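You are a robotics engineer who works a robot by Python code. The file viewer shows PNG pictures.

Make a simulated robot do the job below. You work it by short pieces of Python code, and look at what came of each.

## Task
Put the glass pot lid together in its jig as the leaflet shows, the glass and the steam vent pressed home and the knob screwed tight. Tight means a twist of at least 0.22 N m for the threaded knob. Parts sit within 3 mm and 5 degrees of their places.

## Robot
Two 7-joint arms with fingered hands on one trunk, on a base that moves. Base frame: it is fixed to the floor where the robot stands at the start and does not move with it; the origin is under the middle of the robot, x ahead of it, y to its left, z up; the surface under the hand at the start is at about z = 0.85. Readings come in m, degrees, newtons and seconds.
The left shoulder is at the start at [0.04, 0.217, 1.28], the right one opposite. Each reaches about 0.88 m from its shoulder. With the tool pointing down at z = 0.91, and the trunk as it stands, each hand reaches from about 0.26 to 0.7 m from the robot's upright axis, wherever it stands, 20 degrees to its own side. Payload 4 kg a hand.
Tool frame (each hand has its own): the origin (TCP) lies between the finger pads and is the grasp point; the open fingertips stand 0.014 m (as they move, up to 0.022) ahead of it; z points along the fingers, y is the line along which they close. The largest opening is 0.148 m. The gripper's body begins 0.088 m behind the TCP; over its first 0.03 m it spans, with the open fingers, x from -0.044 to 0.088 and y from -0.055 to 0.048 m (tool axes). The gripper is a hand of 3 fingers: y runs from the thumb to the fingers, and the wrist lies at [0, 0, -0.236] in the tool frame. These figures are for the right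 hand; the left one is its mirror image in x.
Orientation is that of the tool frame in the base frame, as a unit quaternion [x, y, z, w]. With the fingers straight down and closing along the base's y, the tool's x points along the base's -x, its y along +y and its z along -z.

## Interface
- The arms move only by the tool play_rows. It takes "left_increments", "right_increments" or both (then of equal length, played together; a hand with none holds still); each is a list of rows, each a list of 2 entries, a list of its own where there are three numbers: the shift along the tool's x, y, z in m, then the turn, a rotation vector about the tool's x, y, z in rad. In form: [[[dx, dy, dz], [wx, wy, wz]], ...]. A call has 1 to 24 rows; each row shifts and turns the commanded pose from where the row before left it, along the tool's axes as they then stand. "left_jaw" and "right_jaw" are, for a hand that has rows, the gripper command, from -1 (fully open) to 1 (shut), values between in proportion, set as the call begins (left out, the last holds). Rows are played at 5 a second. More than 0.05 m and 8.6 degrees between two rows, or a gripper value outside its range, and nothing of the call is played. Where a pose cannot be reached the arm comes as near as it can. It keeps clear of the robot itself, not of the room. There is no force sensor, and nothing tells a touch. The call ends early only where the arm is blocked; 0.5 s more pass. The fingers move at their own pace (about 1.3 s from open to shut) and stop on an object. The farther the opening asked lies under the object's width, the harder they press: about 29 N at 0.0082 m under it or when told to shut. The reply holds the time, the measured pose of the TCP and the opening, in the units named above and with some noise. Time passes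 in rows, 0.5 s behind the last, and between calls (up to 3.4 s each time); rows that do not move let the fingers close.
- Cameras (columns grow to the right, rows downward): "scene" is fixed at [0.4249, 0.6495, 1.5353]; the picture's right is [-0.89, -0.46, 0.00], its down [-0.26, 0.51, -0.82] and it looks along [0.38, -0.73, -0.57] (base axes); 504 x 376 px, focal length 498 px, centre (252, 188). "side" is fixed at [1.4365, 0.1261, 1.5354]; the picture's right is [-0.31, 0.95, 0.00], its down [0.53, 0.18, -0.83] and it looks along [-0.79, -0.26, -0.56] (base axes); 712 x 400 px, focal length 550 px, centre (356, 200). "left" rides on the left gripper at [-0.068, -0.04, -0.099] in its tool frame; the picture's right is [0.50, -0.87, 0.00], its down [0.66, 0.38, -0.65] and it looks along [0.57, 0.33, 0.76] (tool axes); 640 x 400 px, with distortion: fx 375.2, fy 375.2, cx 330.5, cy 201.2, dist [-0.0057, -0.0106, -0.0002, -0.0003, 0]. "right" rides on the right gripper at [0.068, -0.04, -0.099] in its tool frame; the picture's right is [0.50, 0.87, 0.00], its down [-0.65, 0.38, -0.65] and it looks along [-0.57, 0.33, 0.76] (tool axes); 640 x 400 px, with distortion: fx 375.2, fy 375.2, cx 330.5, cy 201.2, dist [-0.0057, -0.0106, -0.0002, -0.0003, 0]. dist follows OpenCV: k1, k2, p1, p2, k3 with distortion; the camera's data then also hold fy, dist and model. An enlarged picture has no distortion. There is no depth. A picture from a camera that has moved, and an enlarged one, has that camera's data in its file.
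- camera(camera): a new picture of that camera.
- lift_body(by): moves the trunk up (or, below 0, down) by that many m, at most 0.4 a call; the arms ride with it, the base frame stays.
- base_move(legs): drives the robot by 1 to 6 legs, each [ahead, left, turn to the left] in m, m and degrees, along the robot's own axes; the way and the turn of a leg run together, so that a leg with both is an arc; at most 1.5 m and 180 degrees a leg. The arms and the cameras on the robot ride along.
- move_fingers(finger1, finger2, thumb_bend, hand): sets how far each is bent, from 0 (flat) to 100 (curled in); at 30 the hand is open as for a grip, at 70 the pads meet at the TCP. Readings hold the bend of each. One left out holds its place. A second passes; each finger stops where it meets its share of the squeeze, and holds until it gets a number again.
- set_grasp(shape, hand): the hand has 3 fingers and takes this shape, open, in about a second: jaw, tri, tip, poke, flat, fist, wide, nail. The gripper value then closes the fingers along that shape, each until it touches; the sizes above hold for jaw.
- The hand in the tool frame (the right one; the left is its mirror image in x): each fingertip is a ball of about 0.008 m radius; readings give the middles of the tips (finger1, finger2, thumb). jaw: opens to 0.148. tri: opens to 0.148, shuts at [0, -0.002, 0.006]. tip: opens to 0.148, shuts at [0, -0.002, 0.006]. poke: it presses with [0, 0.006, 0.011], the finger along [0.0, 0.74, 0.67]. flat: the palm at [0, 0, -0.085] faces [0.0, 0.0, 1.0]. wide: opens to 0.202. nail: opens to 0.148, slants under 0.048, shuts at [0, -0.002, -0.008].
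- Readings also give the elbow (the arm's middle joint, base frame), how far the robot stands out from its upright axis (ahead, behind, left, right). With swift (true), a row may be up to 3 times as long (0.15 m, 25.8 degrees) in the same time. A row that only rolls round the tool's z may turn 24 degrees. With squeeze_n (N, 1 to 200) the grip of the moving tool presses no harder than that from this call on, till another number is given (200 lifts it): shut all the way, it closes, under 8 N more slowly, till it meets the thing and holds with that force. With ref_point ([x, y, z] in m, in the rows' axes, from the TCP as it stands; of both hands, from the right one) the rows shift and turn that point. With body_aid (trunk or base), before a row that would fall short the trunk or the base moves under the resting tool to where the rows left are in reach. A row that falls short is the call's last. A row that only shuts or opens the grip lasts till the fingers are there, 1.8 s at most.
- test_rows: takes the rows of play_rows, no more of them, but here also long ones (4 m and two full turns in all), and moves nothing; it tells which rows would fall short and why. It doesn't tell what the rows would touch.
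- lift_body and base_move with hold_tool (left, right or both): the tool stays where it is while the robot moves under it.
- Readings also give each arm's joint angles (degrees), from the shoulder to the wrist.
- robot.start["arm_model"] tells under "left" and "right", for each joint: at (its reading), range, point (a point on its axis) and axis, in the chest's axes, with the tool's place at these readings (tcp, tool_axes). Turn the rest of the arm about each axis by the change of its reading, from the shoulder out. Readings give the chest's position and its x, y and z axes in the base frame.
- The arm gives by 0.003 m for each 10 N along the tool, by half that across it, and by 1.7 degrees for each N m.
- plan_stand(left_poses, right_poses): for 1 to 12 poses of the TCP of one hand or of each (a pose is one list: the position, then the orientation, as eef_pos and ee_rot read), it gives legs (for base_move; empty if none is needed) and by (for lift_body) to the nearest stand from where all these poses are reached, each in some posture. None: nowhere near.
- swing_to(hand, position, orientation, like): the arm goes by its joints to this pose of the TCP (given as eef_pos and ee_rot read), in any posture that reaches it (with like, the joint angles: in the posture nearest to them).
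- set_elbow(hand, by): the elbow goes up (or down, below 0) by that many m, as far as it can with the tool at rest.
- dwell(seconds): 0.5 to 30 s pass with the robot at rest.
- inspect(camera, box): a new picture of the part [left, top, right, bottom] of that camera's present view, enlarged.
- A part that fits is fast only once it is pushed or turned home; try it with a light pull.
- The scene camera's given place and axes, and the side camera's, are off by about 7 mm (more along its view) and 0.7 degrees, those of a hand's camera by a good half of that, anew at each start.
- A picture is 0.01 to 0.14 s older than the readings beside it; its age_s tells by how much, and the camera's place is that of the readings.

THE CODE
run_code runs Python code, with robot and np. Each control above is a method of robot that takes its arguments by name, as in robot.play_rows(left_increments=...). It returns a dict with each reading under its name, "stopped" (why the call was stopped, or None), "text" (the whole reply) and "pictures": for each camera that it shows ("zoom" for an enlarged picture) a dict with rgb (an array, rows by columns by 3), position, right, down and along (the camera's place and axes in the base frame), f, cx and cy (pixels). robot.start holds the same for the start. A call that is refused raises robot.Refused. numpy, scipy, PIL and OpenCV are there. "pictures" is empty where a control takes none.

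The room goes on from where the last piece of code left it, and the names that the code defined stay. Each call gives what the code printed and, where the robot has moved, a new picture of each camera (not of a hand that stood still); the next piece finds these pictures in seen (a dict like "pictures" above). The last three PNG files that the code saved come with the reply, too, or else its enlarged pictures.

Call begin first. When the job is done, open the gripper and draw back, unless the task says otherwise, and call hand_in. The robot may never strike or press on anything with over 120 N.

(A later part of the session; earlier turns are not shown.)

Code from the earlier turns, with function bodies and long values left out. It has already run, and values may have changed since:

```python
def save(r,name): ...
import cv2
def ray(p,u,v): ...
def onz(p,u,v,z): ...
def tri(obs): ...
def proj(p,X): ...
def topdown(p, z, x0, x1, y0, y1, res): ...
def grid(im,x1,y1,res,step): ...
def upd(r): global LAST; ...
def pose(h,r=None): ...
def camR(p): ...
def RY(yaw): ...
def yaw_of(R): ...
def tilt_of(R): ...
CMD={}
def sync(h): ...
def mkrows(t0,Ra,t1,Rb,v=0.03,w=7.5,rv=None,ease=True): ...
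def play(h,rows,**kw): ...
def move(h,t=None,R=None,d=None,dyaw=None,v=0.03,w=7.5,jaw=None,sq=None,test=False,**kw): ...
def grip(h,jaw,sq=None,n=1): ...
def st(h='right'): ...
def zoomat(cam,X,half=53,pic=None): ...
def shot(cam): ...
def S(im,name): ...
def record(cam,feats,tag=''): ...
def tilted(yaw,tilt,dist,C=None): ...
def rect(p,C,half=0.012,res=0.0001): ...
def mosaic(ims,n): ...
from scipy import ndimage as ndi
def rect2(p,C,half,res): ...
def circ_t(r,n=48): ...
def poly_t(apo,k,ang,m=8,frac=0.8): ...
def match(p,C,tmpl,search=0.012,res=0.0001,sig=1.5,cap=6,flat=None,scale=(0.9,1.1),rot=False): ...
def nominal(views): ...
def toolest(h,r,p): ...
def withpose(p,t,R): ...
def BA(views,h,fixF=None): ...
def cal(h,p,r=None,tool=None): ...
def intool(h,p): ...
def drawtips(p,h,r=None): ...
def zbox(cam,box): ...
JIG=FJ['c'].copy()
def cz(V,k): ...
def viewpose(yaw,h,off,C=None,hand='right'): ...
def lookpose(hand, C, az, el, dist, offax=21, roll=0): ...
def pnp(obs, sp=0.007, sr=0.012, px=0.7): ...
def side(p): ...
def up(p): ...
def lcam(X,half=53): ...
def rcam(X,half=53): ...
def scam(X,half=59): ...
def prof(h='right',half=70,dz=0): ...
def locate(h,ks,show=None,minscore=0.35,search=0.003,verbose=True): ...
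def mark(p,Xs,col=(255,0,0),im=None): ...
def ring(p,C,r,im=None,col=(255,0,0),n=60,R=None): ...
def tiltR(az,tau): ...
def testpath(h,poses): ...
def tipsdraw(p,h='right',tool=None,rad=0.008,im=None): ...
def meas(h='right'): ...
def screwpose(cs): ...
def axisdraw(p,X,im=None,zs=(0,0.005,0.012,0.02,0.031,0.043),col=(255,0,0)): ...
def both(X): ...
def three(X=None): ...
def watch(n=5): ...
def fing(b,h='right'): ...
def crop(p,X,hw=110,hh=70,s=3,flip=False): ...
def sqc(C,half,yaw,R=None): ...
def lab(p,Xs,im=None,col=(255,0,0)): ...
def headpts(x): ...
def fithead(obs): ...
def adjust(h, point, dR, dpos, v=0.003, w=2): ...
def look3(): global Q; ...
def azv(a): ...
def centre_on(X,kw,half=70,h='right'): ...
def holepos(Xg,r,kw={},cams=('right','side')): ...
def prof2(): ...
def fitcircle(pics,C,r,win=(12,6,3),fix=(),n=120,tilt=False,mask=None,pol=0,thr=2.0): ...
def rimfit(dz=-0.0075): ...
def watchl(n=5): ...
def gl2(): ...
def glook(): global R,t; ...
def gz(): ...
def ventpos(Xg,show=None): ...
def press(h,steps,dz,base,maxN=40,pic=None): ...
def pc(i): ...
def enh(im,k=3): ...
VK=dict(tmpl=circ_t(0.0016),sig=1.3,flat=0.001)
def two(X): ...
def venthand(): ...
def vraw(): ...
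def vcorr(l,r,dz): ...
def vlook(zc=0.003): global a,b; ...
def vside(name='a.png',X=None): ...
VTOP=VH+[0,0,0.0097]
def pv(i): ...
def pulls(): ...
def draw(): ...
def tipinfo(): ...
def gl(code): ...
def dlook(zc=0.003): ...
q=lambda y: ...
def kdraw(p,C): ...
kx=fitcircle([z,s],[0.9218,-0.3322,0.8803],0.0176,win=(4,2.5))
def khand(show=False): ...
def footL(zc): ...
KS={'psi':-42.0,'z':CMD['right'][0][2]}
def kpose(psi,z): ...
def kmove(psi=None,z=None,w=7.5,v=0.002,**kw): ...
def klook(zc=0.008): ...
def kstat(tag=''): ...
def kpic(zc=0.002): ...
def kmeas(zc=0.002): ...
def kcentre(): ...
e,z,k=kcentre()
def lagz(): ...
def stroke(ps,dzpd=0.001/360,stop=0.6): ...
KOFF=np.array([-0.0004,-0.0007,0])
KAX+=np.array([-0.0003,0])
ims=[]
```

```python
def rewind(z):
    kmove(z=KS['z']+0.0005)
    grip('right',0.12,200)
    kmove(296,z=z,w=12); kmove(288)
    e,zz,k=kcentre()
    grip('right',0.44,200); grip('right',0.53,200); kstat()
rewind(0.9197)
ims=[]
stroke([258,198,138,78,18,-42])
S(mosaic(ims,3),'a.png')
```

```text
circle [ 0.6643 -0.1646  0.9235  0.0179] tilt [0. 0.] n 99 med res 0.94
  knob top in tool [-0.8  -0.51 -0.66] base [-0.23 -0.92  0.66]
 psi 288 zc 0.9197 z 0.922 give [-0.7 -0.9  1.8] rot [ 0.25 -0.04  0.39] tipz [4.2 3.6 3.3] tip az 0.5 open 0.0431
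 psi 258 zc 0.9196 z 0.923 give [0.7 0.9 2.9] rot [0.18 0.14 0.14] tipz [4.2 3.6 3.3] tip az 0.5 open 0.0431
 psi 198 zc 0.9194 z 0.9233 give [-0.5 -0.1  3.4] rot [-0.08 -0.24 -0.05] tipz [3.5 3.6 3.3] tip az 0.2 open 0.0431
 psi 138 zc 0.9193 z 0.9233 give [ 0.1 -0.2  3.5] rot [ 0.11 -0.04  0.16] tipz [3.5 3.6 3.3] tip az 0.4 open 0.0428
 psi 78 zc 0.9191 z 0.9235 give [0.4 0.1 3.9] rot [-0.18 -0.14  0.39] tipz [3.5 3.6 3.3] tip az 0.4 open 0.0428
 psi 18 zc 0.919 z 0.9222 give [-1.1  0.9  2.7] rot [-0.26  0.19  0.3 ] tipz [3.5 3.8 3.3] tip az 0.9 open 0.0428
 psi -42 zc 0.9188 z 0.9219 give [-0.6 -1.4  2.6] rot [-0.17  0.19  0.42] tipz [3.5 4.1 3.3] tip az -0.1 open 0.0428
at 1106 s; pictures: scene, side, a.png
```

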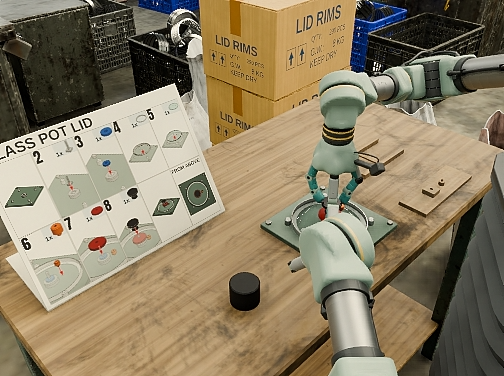

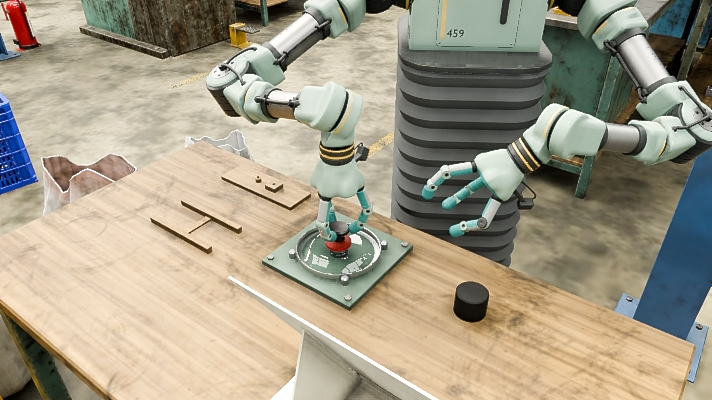

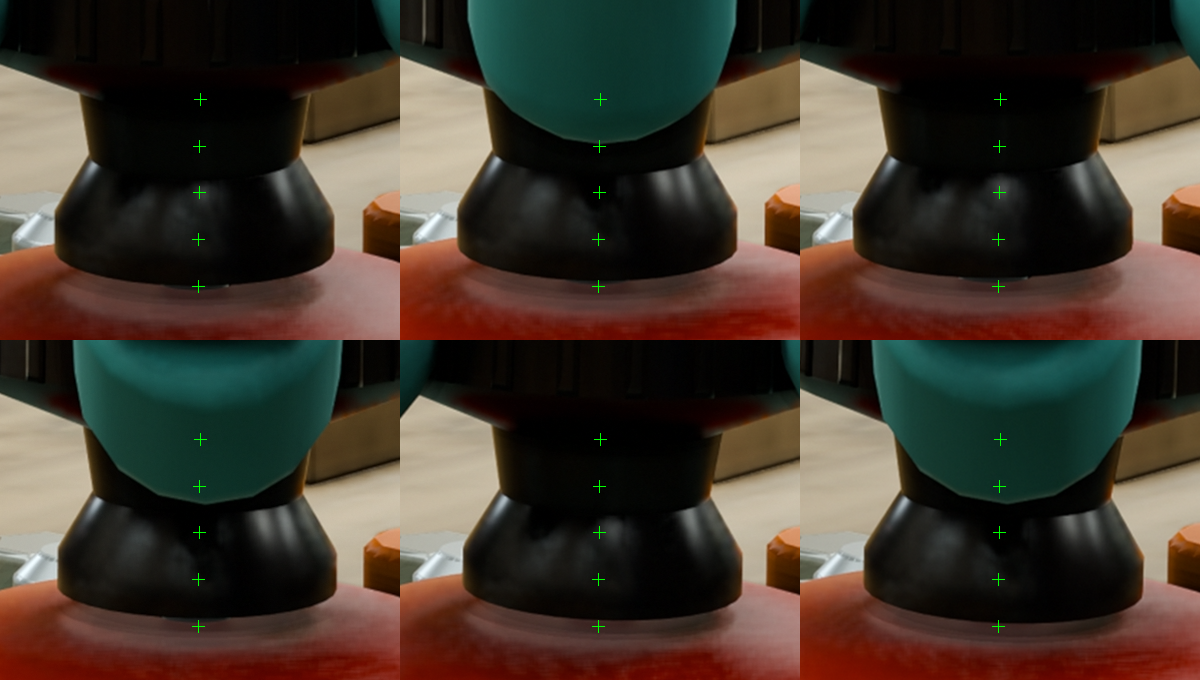

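```python
ims=[]
kpic()
grip('right',0.12,200); kstat(); kpic()
kmove(296,z=0.9175,w=12); kmove(288); kstat(); kpic()
e,zz,k=kcentre()
S(mosaic([mosaic(ims,3),klook(0.004)],1),'a.png')
```

```text
psi -42 zc 0.9188 z 0.9222 give [-0.7  1.   2.9] rot [-0.02  0.25  0.42] tipz [5.6 6.4 6.2] tip az 0.4 open 0.0642
 psi 288 zc 0.9175 z 0.9234 give [-0.6  1.5  5.4] rot [0.11 0.35 0.48] tipz [5.6 6.4 6.6] tip az 0.4 open 0.065
circle [ 0.6644 -0.1637  0.9231  0.0179] tilt [0. 0.] n 92 med res 0.82
  knob top in tool [-1.84 -0.67  0.34] base [-0.05 -1.95 -0.35]
at 1116 s; pictures: scene, right, side, a.png
```

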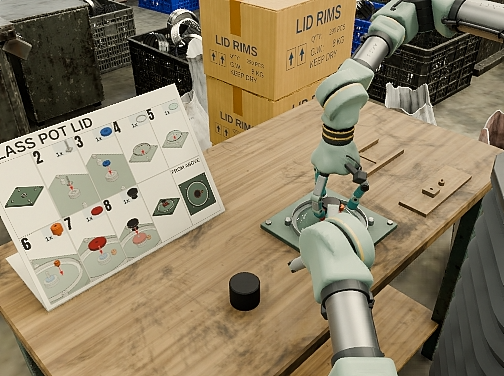

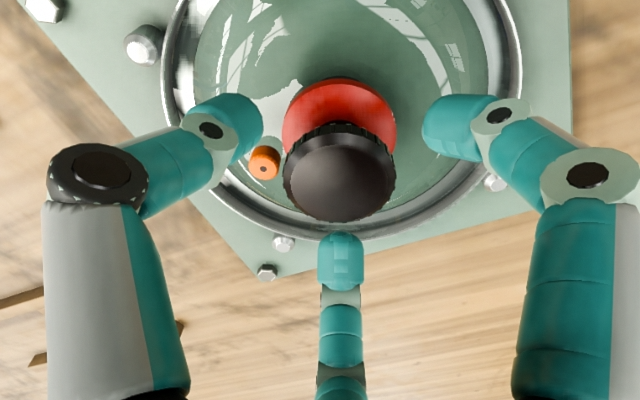

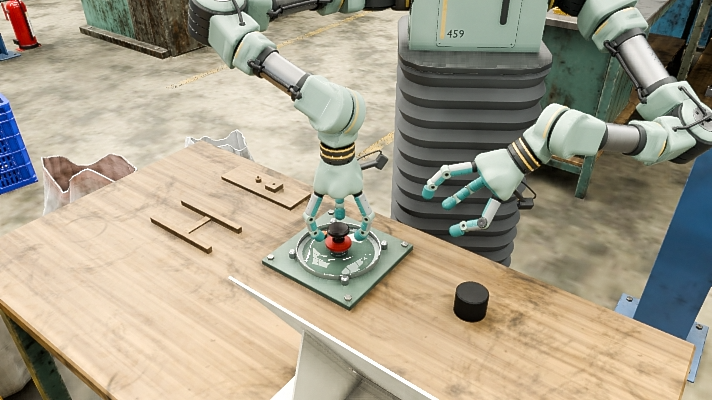

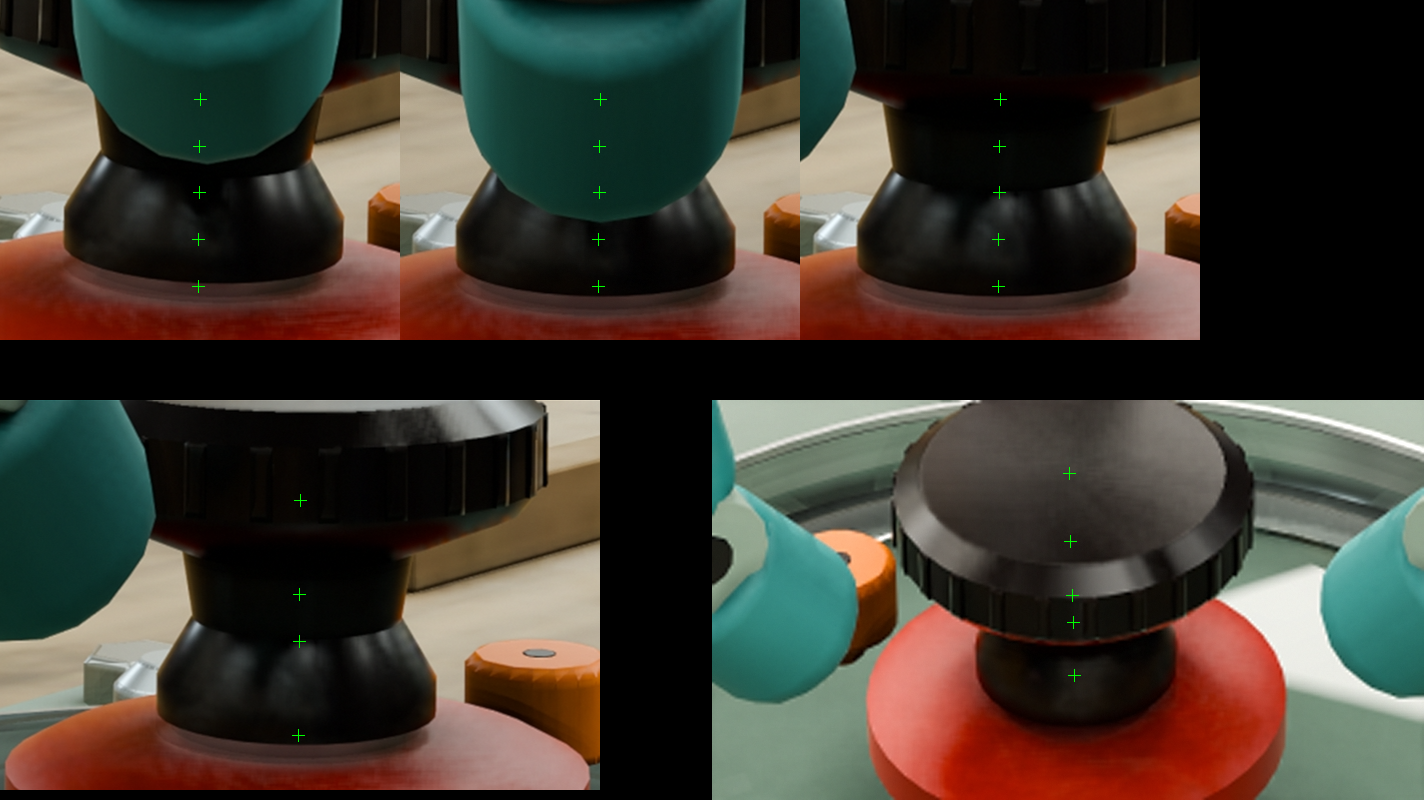

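```python
def recentre():
    e,zz,k=kcentre(); R=CMD['right'][1]
    KAX[:]=KAX+0.8*(e-R.apply(KOFF))[:2]
    kmove(z=KS['z']+e[2]-0.0028)
recentre()
e,zz,k=kcentre()
t,R=meas('right'); base=t-CMD['right'][0]; print('base',base*1000); kstat('free')
ims=[]; kpic()
grip('right',0.44,200); kmove(z=KS['z']-0.002); grip('right',0.53,200); kstat('grip'); kpic()
kmove(z=KS['z']-0.002); kstat('push'); kpic()
stroke([258,228,198])
S(mosaic(ims,3),'a.png')
```

```text
circle [ 0.6645 -0.1638  0.923   0.0179] tilt [0. 0.] n 98 med res 0.85
  knob top in tool [-1.87 -0.62  0.42] base [ 0.   -1.97 -0.42]
circle [ 0.6649 -0.164   0.9227  0.0179] tilt [0. 0.] n 96 med res 1.05
  knob top in tool [-0.05 -0.81 -2.74] base [-0.74 -0.31  2.74]
base [-2.4911  0.1284  5.6401]
free psi 288 zc 0.9143 z 0.9201 give [ 0.5 -0.3  0.2] rot [0.11 0.35 0.48] tipz [5.6 6.4 6.6] tip az 0.4 open 0.065
grip psi 288 zc 0.9123 z 0.9199 give [ 0.1 -0.6  2. ] rot [0.11 0.35 0.48] tipz [2.6 3.7 3.7] tip az -0.7 open 0.0433
push psi 288 zc 0.9103 z 0.9195 give [ 0.2 -0.7  3.6] rot [0.04 0.25 0.48] tipz [2.6 3.7 3.7] tip az -0.7 open 0.0433
 psi 258 zc 0.9102 z 0.9195 give [ 0.2 -0.5  3.7] rot [-0.07  0.09  0.39] tipz [2.6 3.7 3.7] tip az -0.7 open 0.0435
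 psi 228 zc 0.9101 z 0.918 give [0.3 0.1 2.3] rot [ 0.3  -0.12  0.31] tipz [2.6 3.7 3.7] tip az -0.7 open 0.0435
 psi 198 zc 0.91 z 0.9179 give [0.9 0.3 2.2] rot [ 0.24 -0.08  0.42] tipz [2.6 3.7 3.7] tip az -0.7 open 0.0435
at 1126 s; pictures: scene, right, side, a.png
```

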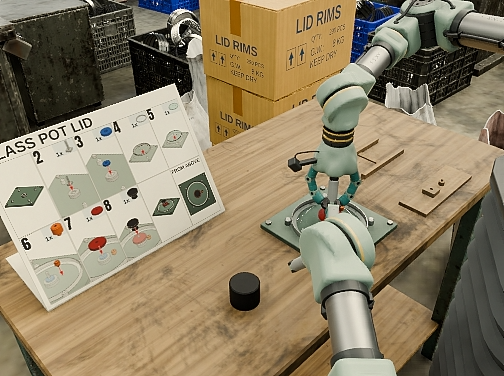

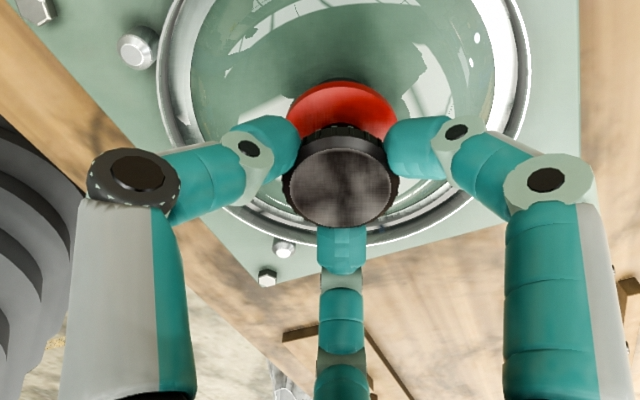

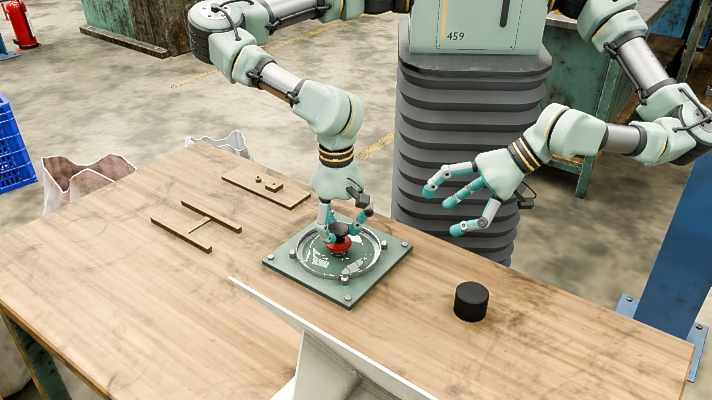

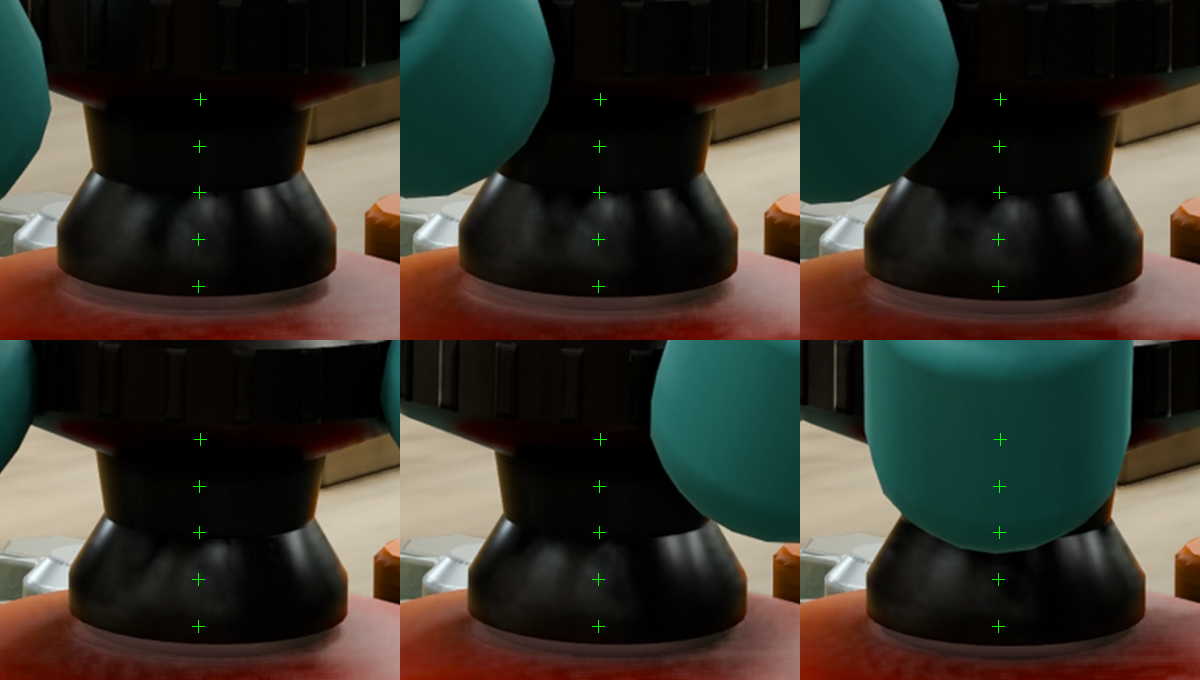

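```python
ims=[]
stroke([168,138,108,78,48,18,-12,-42],stop=0.72)
S(mosaic(ims,4),'a.png')
```

```text
psi 168 zc 0.9099 z 0.9179 give [0.6 0.2 2.3] rot [ 0.2  -0.25  0.41] tipz [2.6 4.4 3.7] tip az -0.1 open 0.0437
 psi 138 zc 0.9099 z 0.918 give [ 1.4 -0.4  2.5] rot [ 0.28 -0.23  0.27] tipz [2.6 4.4 3.7] tip az -0.1 open 0.0437
 psi 108 zc 0.9098 z 0.9179 give [ 1.9 -0.5  2.5] rot [ 0.28 -0.2   0.55] tipz [2.6 4.5 3.7] tip az -1.0 open 0.0437
 psi 78 zc 0.9097 z 0.9178 give [ 1.6 -0.5  2.5] rot [-0.25 -0.06  0.39] tipz [2.6 4.3 3.7] tip az 0.3 open 0.0437
 psi 48 zc 0.9096 z 0.9176 give [0.4 0.7 2.4] rot [ 0.04 -0.36  0.52] tipz [2.6 3.7 3.7] tip az -0.7 open 0.0434
 psi 18 zc 0.9095 z 0.9176 give [0.2 0.7 2.4] rot [-0.1  -0.13  0.42] tipz [2.6 3.7 3.7] tip az -0.7 open 0.0435
 psi -12 zc 0.9094 z 0.9179 give [ 0.5 -0.8  2.8] rot [-0.24 -0.09  0.41] tipz [2.6 3.7 3.7] tip az -0.7 open 0.0435
 psi -42 zc 0.9094 z 0.918 give [ 0.5 -0.8  3. ] rot [-0.17  0.19  0.16] tipz [2.6 3.7 3.7] tip az -0.7 open 0.0435
at 1138 s; pictures: scene, right, side, a.png
```

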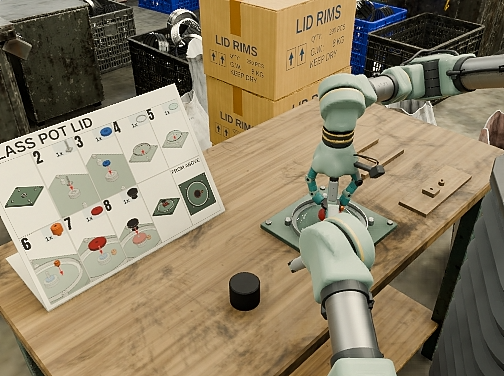

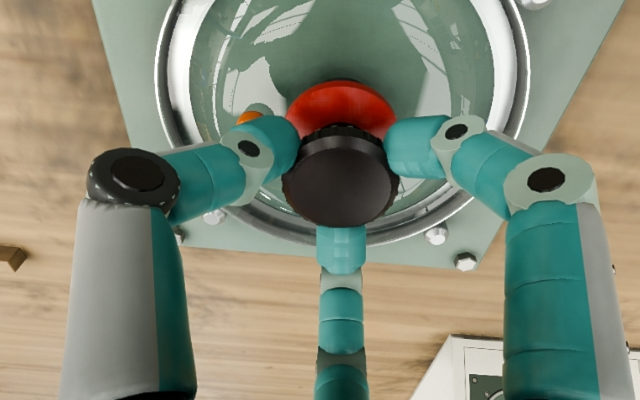

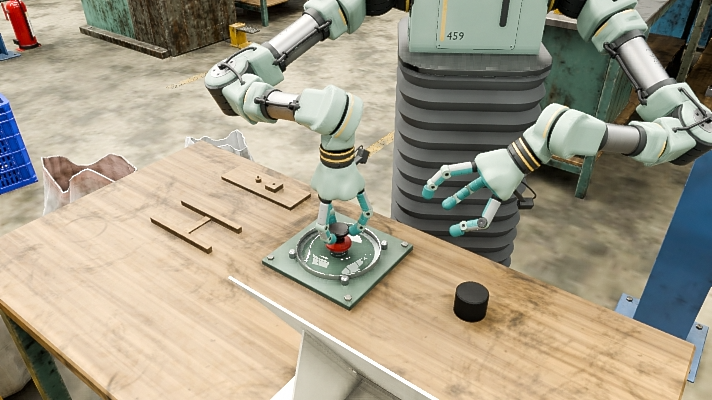

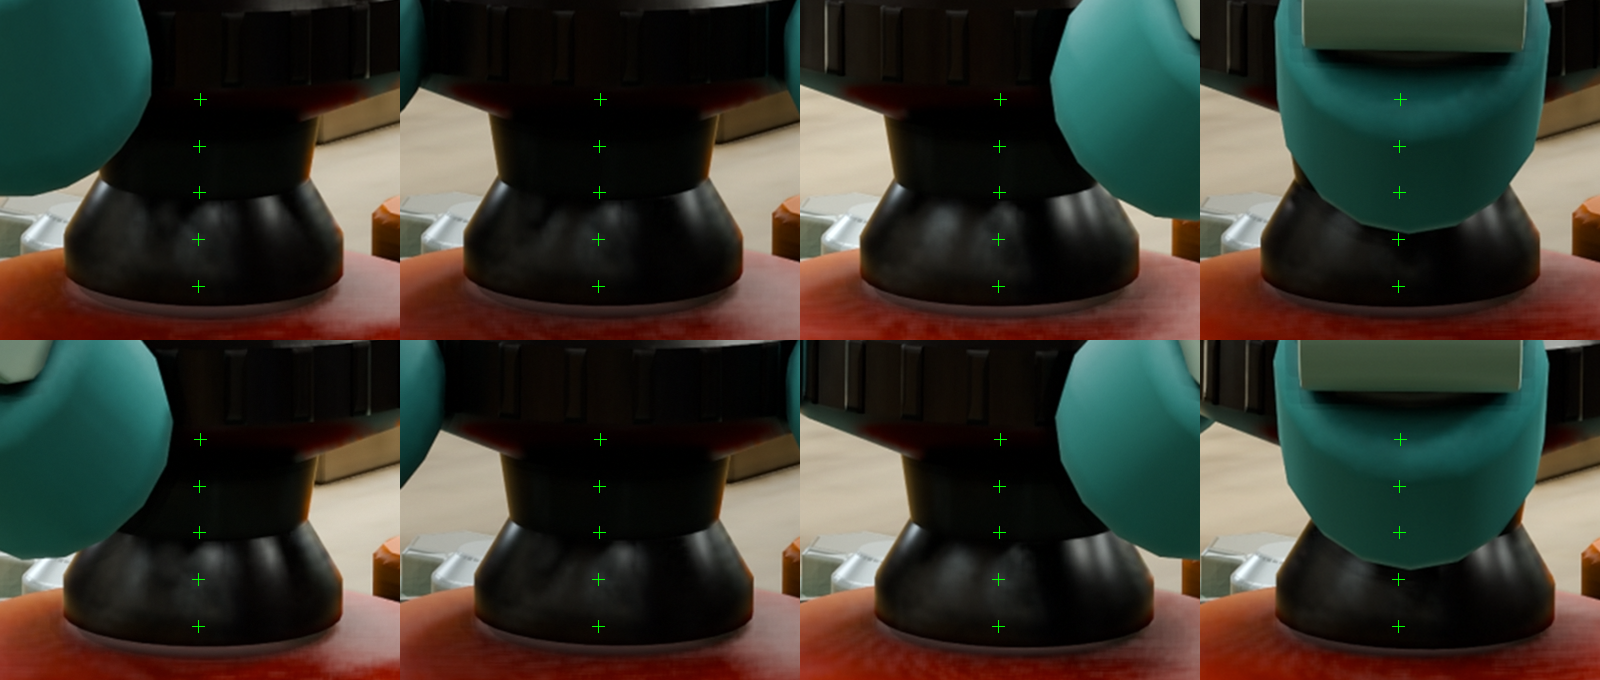

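```python
def ventaz(show=False):
    s=scam(VTOP,25); m=match(s,VTOP+[0.0015,-0.0005,0],search=0.005,**VK); d=m['X']-JIG
    print('  vent',m['X'],'az',round(np.degrees(np.arctan2(d[1],d[0]))%360,1),'r',round(np.hypot(d[0],d[1])*1000,1)); return ring(s,m['X'],0.0016)
kmove(z=KS['z']+0.002)
grip('right',0.12,200)
kmove(296,w=12); kmove(288)
recentre(); e,zz,k=kcentre()
t,R=meas('right'); base=t-CMD['right'][0]; print('base',base*1000); kstat('free')
va=ventaz()
ims=[]; kpic()
grip('right',0.44,200); kmove(z=KS['z']-0.002); grip('right',0.53,200); kstat('grip')
kmove(z=KS['z']-0.001); kstat('push'); kpic()
L0=lagz()
stroke([273,258,243,228,213,198],stop=max(L0,0.4)+0.3)
S(mosaic(ims,4),'a.png'); S(va,'b.png')
```

```text
circle [ 0.6657 -0.1626  0.922   0.0179] tilt [0. 0.] n 96 med res 0.81
  knob top in tool [ 0.18 -0.71 -3.53] base [-0.71 -0.07  3.54]
circle [ 0.6653 -0.1634  0.9226  0.0179] tilt [0. 0.] n 95 med res 0.94
  knob top in tool [ 0.39 -1.18 -3.62] base [-1.23 -0.01  3.63]
base [-1.2892  0.1581  7.0584]
free psi 288 zc 0.9121 z 0.9197 give [-0.2  0.3  0.5] rot [0.11 0.35 0.71] tipz [5.9 6.1 6.2] tip az 0.3 open 0.0648
  vent [ 0.6541 -0.1989  0.8921] az 251.3 r 36.5
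grip psi 288 zc 0.9101 z 0.9172 give [-0.8  1.4  0. ] rot [0.04 0.25 0.71] tipz [4.2 3.3 4. ] tip az -0.8 open 0.0436
push psi 288 zc 0.9091 z 0.9172 give [-0.9  1.4  1. ] rot [0.04 0.25 0.71] tipz [4.2 4.3 4. ] tip az -0.9 open 0.0433
 psi 273 zc 0.9091 z 0.9169 give [ 0.2 -0.   0.8] rot [ 0.   -0.16  0.49] tipz [4.2 3.  4. ] tip az -0.8 open 0.0433
 psi 258 zc 0.909 z 0.9168 give [ 0.2 -0.   0.7] rot [-0.02 -0.16  0.72] tipz [4.2 3.4 4. ] tip az -0.9 open 0.0437
 psi 243 zc 0.909 z 0.9164 give [-1.1 -0.8  0.4] rot [ 0.22 -0.14  0.6 ] tipz [4.2 3.4 4. ] tip az -0.9 open 0.0435
 psi 228 zc 0.9089 z 0.9165 give [-1.3 -1.1  0.5] rot [ 0.05 -0.1   0.52] tipz [4.2 4.  4. ] tip az -0.9 open 0.0435
 psi 213 zc 0.9089 z 0.9168 give [-1.3 -0.5  0.9] rot [0.11 0.03 0.97] tipz [4.2 4.  4. ] tip az -0.9 open 0.0435
 psi 198 zc 0.9088 z 0.9167 give [-1.3 -0.2  0.8] rot [ 0.24 -0.08  0.53] tipz [4.2 4.  4. ] tip az -0.9 open 0.0434
at 1158 s; pictures: scene, right, side, a.png, b.png
```

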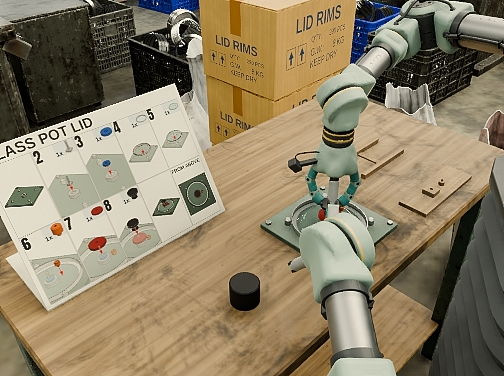

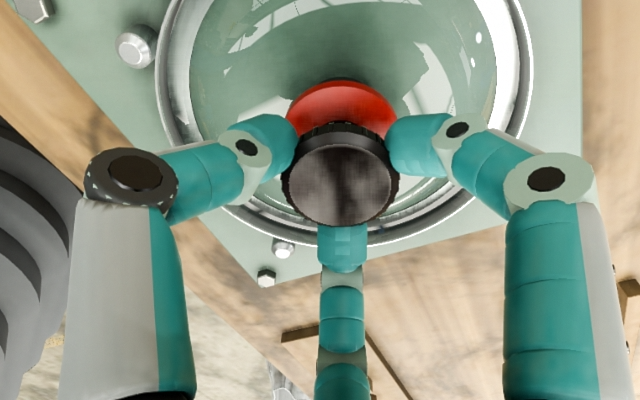

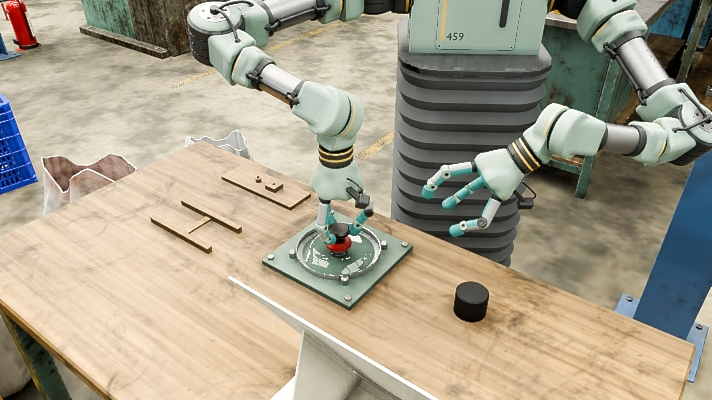

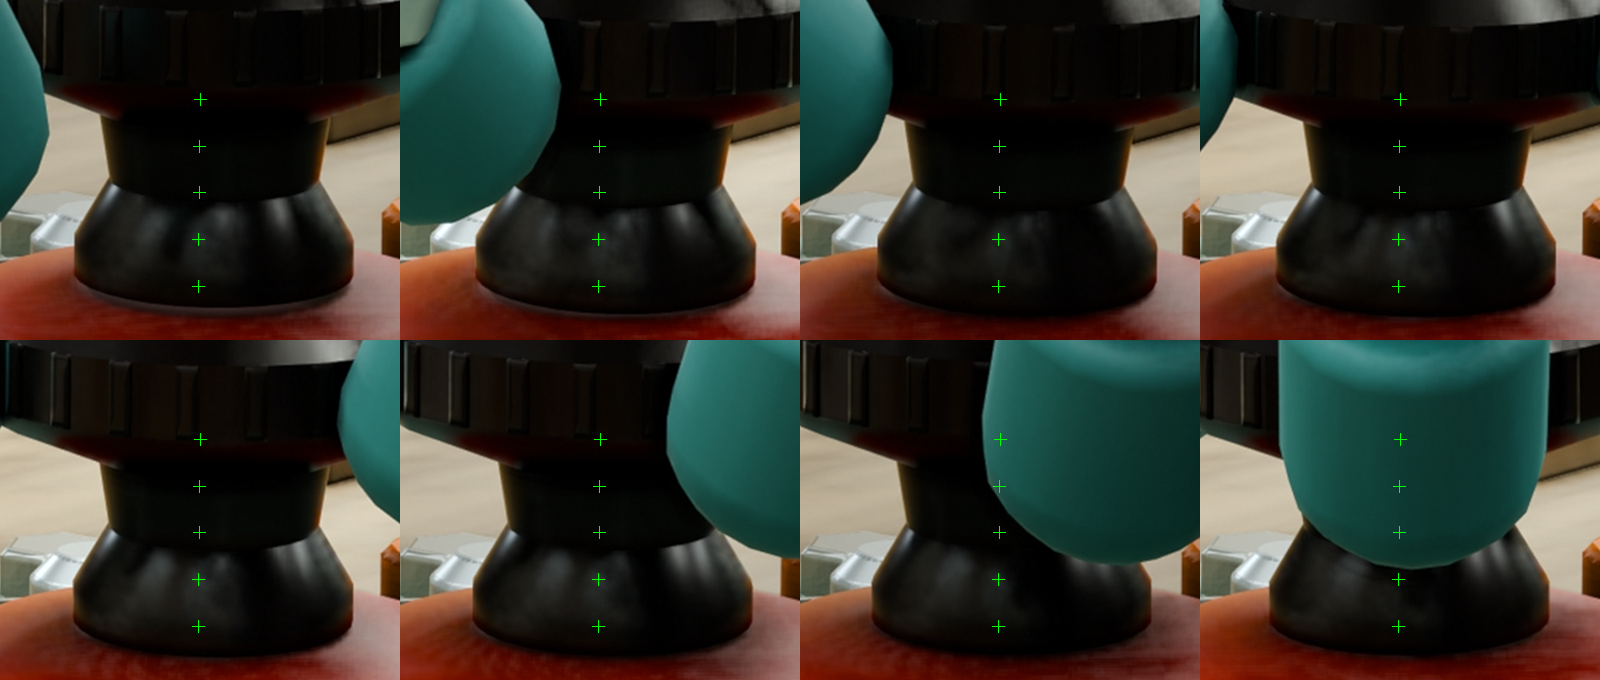

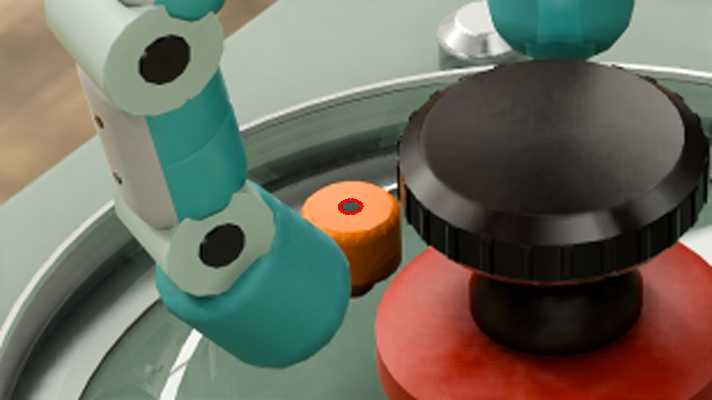

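```python
def band():
    z=zbox('right',[262,95,422,195]); return z['rgb']
def joints7(): return LAST['right_joint angles'][6]
ims=[]; ref=band(); ims.append(enh(ref,1.5)[40:260]); print(joints7())
def tstep(d,w=3):
    kmove(KS['psi']-d,z=KS['z']-0.001/360*d,w=w); kstat(); print('     j7',joints7(),np.array(LAST['right_fingertips']).round(4).tolist())
    ims.append(enh(band(),1.5)[40:260])
for i in range(5):
    tstep(10)
    if lagz()>1.2: break
S(mosaic([np.clip((i_/255.)**0.6*255,0,255).astype(np.uint8) for i_ in ims],2),'a.png')
```

```text
-56.0
 psi 188 zc 0.9088 z 0.9166 give [-1.1 -0.2  0.7] rot [-0.11 -0.12  0.6 ] tipz [4.2 4.  4. ] tip az -0.9 open 0.0435
     j7 -46.9 [[0.0221, 0.012, 0.0042], [-0.0206, 0.0119, 0.004], [-0.0005, -0.0268, 0.004]]
 psi 178 zc 0.9088 z 0.9166 give [-1.4  0.   0.8] rot [-0.12 -0.11  0.51] tipz [4.2 4.  4. ] tip az -0.9 open 0.0438
     j7 -37.1 [[0.0221, 0.012, 0.0042], [-0.0206, 0.0119, 0.004], [-0.0005, -0.0268, 0.004]]
 psi 168 zc 0.9088 z 0.9173 give [-1.4  1.9  1.5] rot [-0.22  0.14  0.75] tipz [4.2 4.  4. ] tip az -0.9 open 0.0439
     j7 -28.3 [[0.0221, 0.012, 0.0042], [-0.0206, 0.0119, 0.004], [-0.0005, -0.0268, 0.004]]
 psi 158 zc 0.9087 z 0.9172 give [-1.1  2.   1.4] rot [0.13 0.09 0.8 ] tipz [4.2 4.  4. ] tip az -0.9 open 0.0439
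     j7 -18.5 [[0.0221, 0.012, 0.0042], [-0.0206, 0.0119, 0.004], [-0.0005, -0.0268, 0.004]]
 psi 148 zc 0.9087 z 0.9171 give [-1.2  2.1  1.3] rot [0.   0.   0.79] tipz [4.2 4.  4. ] tip az -0.9 open 0.0439
     j7 -9.2 [[0.0221, 0.012, 0.0042], [-0.0206, 0.0119, 0.004], [-0.0005, -0.0268, 0.004]]
at 1165 s; pictures: scene, right, side, a.png
```

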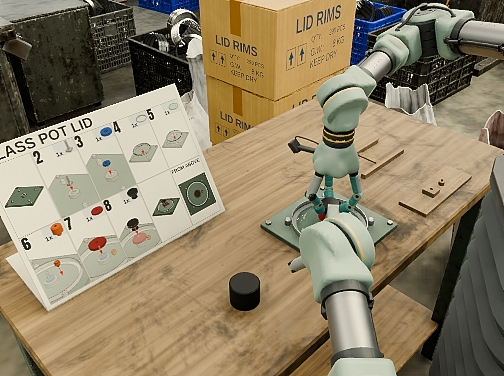

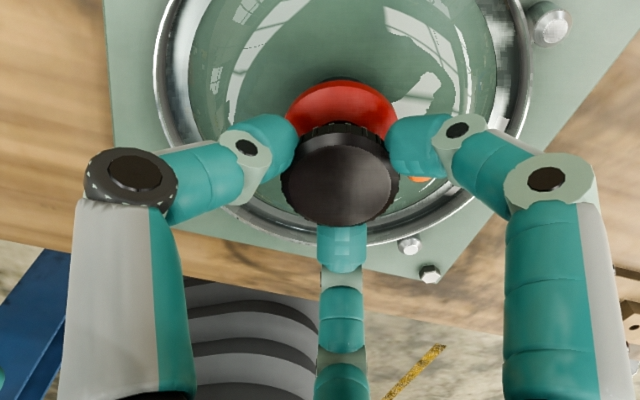

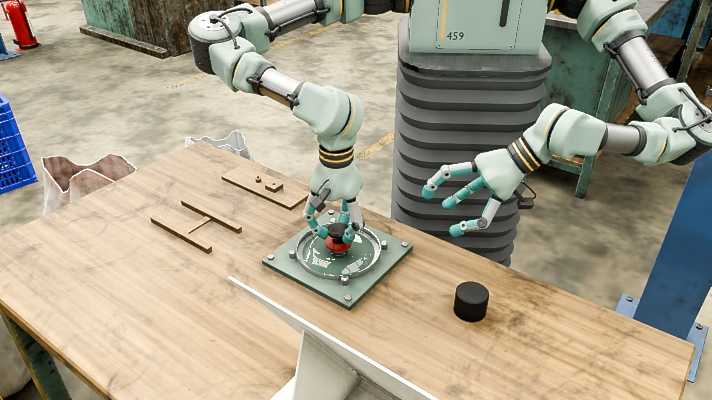

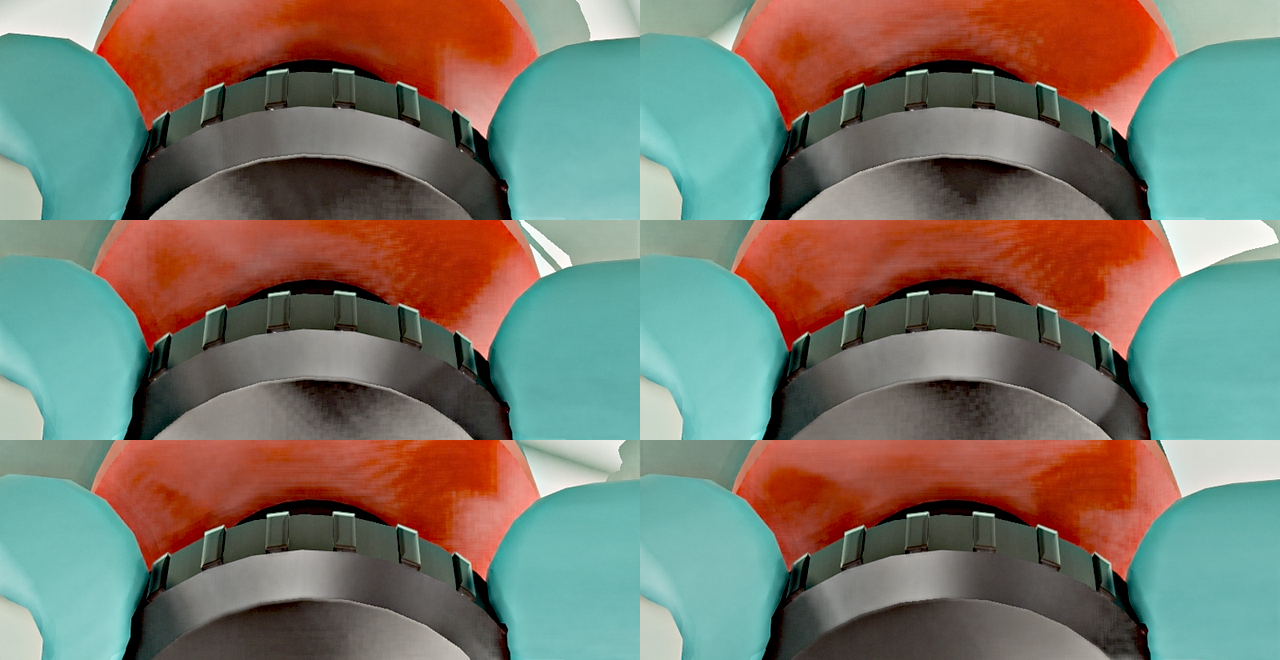

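```python
VNOW=np.array([0.6541,-0.1989,0.8921])
def ventpics():
    a=lcam(VNOW,45); A=crop(a,VNOW,300,190,1,flip=True); b=rcam(VNOW,60); s=scam(JIG+[0,0,0.01],59)
    return mosaic([ring(A,VNOW,0.0058),ring(b,VNOW,0.0058),ring(s,VNOW,0.0058)],2)
S(ventpics(),'a.png')
```

```text
at 1165 s; pictures: a.png
```

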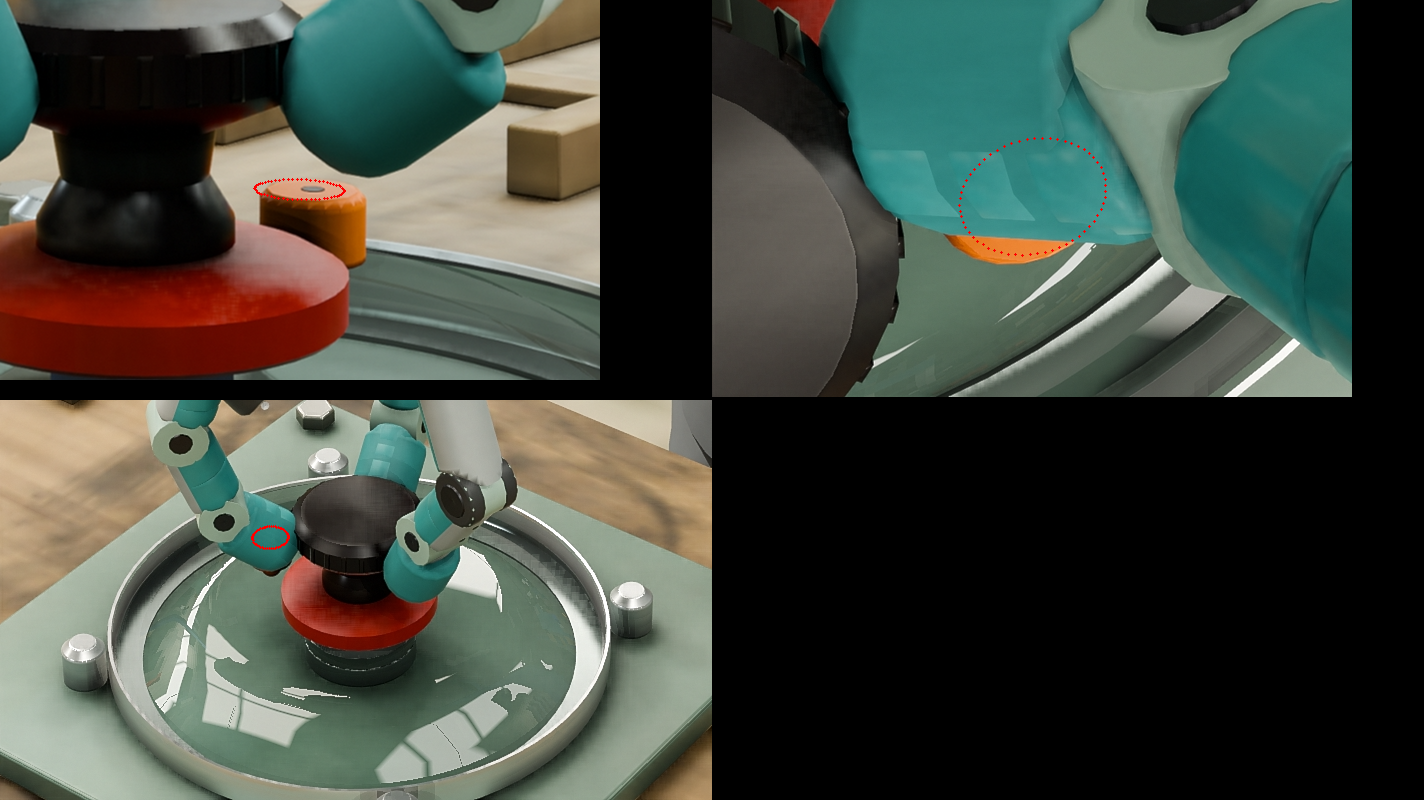

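```python
def ventu():
    a=lcam(VNOW,45); A=crop(a,VNOW,300,190,1,flip=True); im=A['rgb'].astype(float)
    org=(im[...,0]>110)&(im[...,1]>0.33*im[...,0])&(im[...,1]<0.62*im[...,0])&(im[...,2]<0.3*im[...,0]); org[:,:250]=False; org[:170]=False; org[270:]=False
    org=ndi.binary_opening(org,iterations=2); u=np.where(org.sum(0)>10)[0]
    return (int(u[0]),int(u[-1])) if len(u) else None
def ribshift(r0,r1):
    def f(i): 
        g=np.log(i.astype(np.float32).mean(2)+8)[105:150,250:370]; g=g-ndi.gaussian_filter(g,4); return g
    g0=f(r0); G=np.log(r1.astype(np.float32).mean(2)+8); G=G-ndi.gaussian_filter(G,4)
    c_=cv2.matchTemplate(G[90:165,220:400],g0,cv2.TM_CCOEFF_NORMED); _,mx,_,loc=cv2.minMaxLoc(c_)
    return loc[0]-30,loc[1]-15,round(mx,2)
ims=[]; ref=band(); print(ventu())
def tstep(d,w=3):
    kmove(KS['psi']-d,z=KS['z']-0.001/360*d,w=w); kstat(); b_=band(); rs=ribshift(ref,b_); print('     ribs',rs,'vent',ventu())
    ims.append(enh(b_,1.5)[40:260]); return rs
for i in range(12):
    rs=tstep(15)
    if lagz()>1.15 or abs(rs[0])>7: break
S(mosaic([np.clip((i_/255.)**0.6*255,0,255).astype(np.uint8) for i_ in ims[-6:]],2),'a.png')
```

```text
(326, 364)
 psi 133 zc 0.9087 z 0.9172 give [-1.4  2.3  1.5] rot [-0.01  0.26  0.59] tipz [4.2 4.  4. ] tip az -0.9 open 0.0434
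     ribs (0, 1, 0.88) vent (341, 366)
 psi 118 zc 0.9086 z 0.9155 give [-0.6  0.1 -0.2] rot [-0.26  0.02  0.56] tipz [4.2 4.  4. ] tip az -0.9 open 0.0434
     ribs (0, 1, 0.82) vent (355, 366)
 psi 103 zc 0.9086 z 0.9155 give [-0.8 -0.2 -0.1] rot [0.   0.   0.65] tipz [4.2 4.  4. ] tip az -0.9 open 0.0434
     ribs (-3, -2, 0.9) vent (338, 364)
 psi 88 zc 0.9085 z 0.9167 give [-2.1  0.5  1.1] rot [ 0.   -0.    0.54] tipz [4.2 4.  4. ] tip az -0.9 open 0.0434
     ribs (-3, -2, 0.88) vent (325, 365)
 psi 73 zc 0.9085 z 0.9167 give [-1.7  0.4  1.1] rot [0.02 0.16 0.74] tipz [4.2 4.  4. ] tip az -0.9 open 0.0434
     ribs (-3, -2, 0.89) vent (340, 365)
 psi 58 zc 0.9085 z 0.9166 give [-1.5  0.6  1.1] rot [ 0.   -0.    0.67] tipz [4.2 4.  4. ] tip az -0.9 open 0.0434
     ribs (-3, -2, 0.87) vent (335, 365)
 psi 43 zc 0.9084 z 0.9156 give [ 0.4 -0.6  0.1] rot [ 0.15 -0.06  0.94] tipz [4.2 4.  4. ] tip az -0.9 open 0.0434
     ribs (-2, -2, 0.88) vent (353, 361)
 psi 28 zc 0.9084 z 0.9156 give [ 0.7 -0.5  0.2] rot [ 0.36 -0.03  0.85] tipz [4.2 4.  4. ] tip az -0.9 open 0.0434
     ribs (-2, -2, 0.86) vent (322, 361)
 psi 13 zc 0.9083 z 0.9156 give [ 0.5 -0.9  0.2] rot [0.11 0.01 0.55] tipz [4.2 4.  4. ] tip az -0.9 open 0.0434
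     ribs (-2, -2, 0.87) vent (344, 361)
 psi -2 zc 0.9083 z 0.916 give [-0.2 -0.3  0.7] rot [ 0.34 -0.12  0.85] tipz [4.2 4.  4. ] tip az -0.9 open 0.0434
     ribs (-2, -1, 0.89) vent (339, 360)
 psi -17 zc 0.9082 z 0.916 give [-0.2 -0.5  0.7] rot [ 0.08 -0.24  0.56] tipz [4.2 4.  4. ] tip az -0.9 open 0.0434
     ribs (-2, -1, 0.88) vent (338, 362)
 psi -32 zc 0.9082 z 0.9161 give [-0.2 -0.7  0.8] rot [ 0.02 -0.36  0.68] tipz [4.2 4.  4. ] tip az -0.9 open 0.0434
     ribs (-2, -1, 0.83) vent (336, 360)
at 1182 s; pictures: scene, right, side, a.png
```

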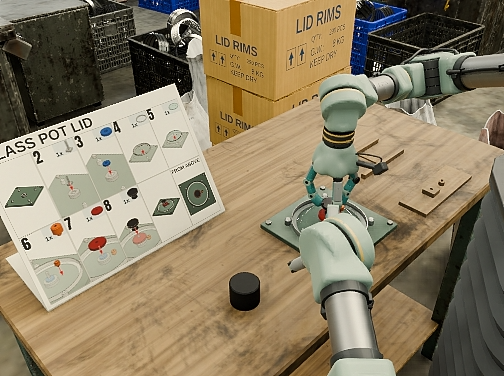

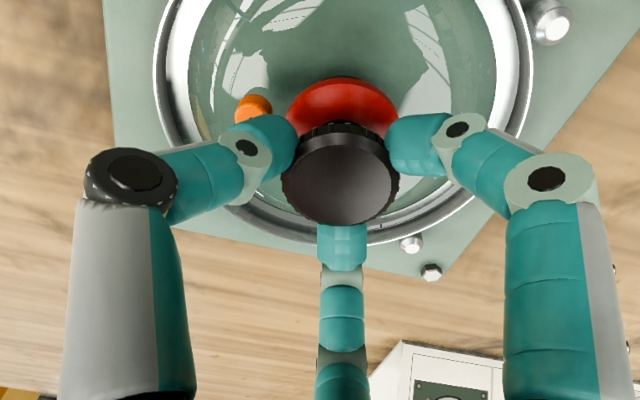

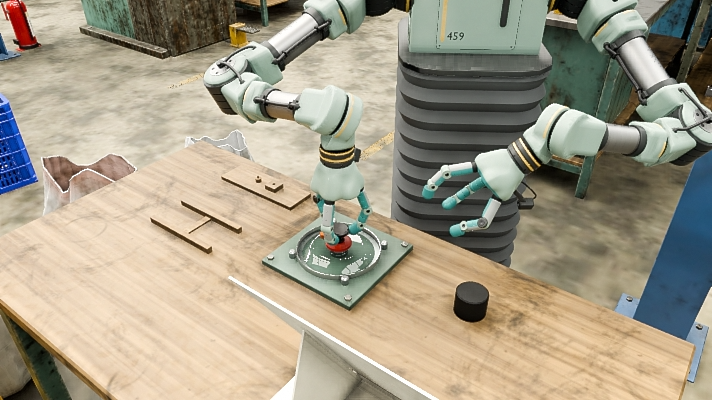

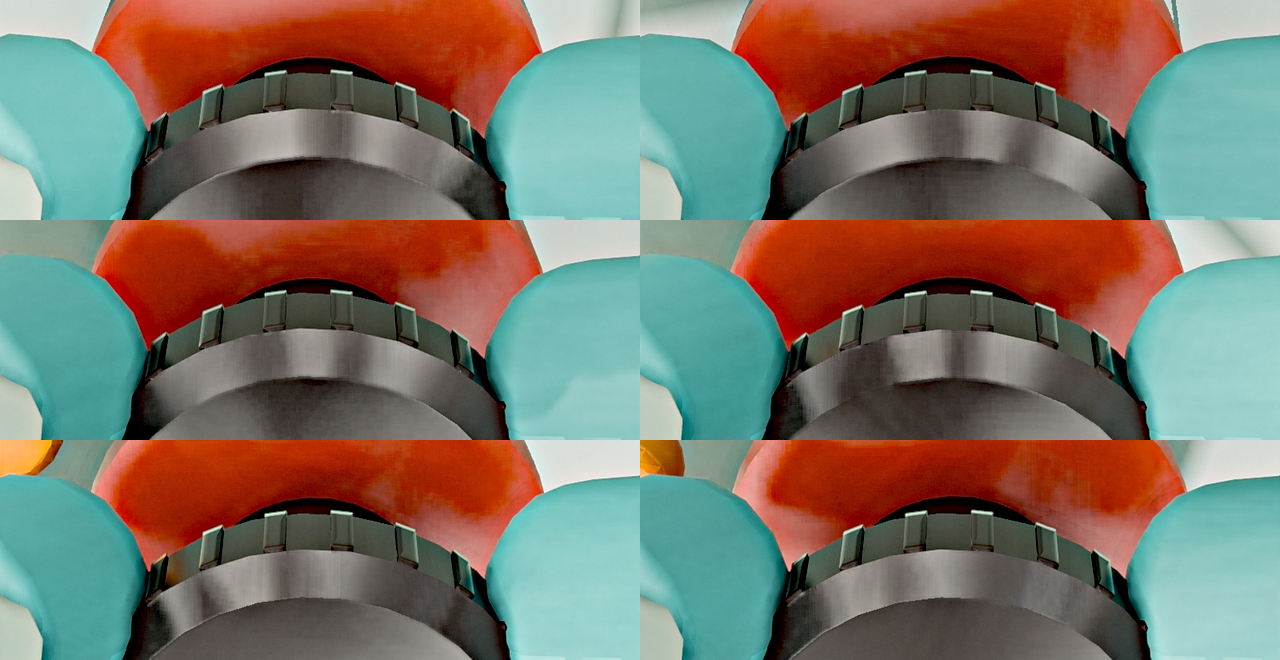

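```python
def under():
    X=JIG+[0,0,0.008]; a=lcam(X,40); A=crop(a,X,320,195,1,flip=True); return A
U0=under()
kmove(z=KS['z']+0.001)
grip('right',0.12,200); kstat()
U1=under()
gm=lambda i:np.clip((i/255.)**0.65*255,0,255).astype(np.uint8)
S(mosaic([gm(U0['rgb']),gm(U1['rgb']),gm(axisdraw(U1,JIG,zs=(0,0.004,0.008,0.012,0.016,0.02),col=(0,255,0))),scam(JIG+[0,0,0.01],25)['rgb']],2),'a.png')
```

```text
psi -32 zc 0.9092 z 0.9163 give [-0.7 -1.6  0. ] rot [-0.06 -0.22  0.68] tipz [5.  6.5 5.8] tip az 0.1 open 0.0644
at 1184 s; pictures: scene, right, side, a.png
```

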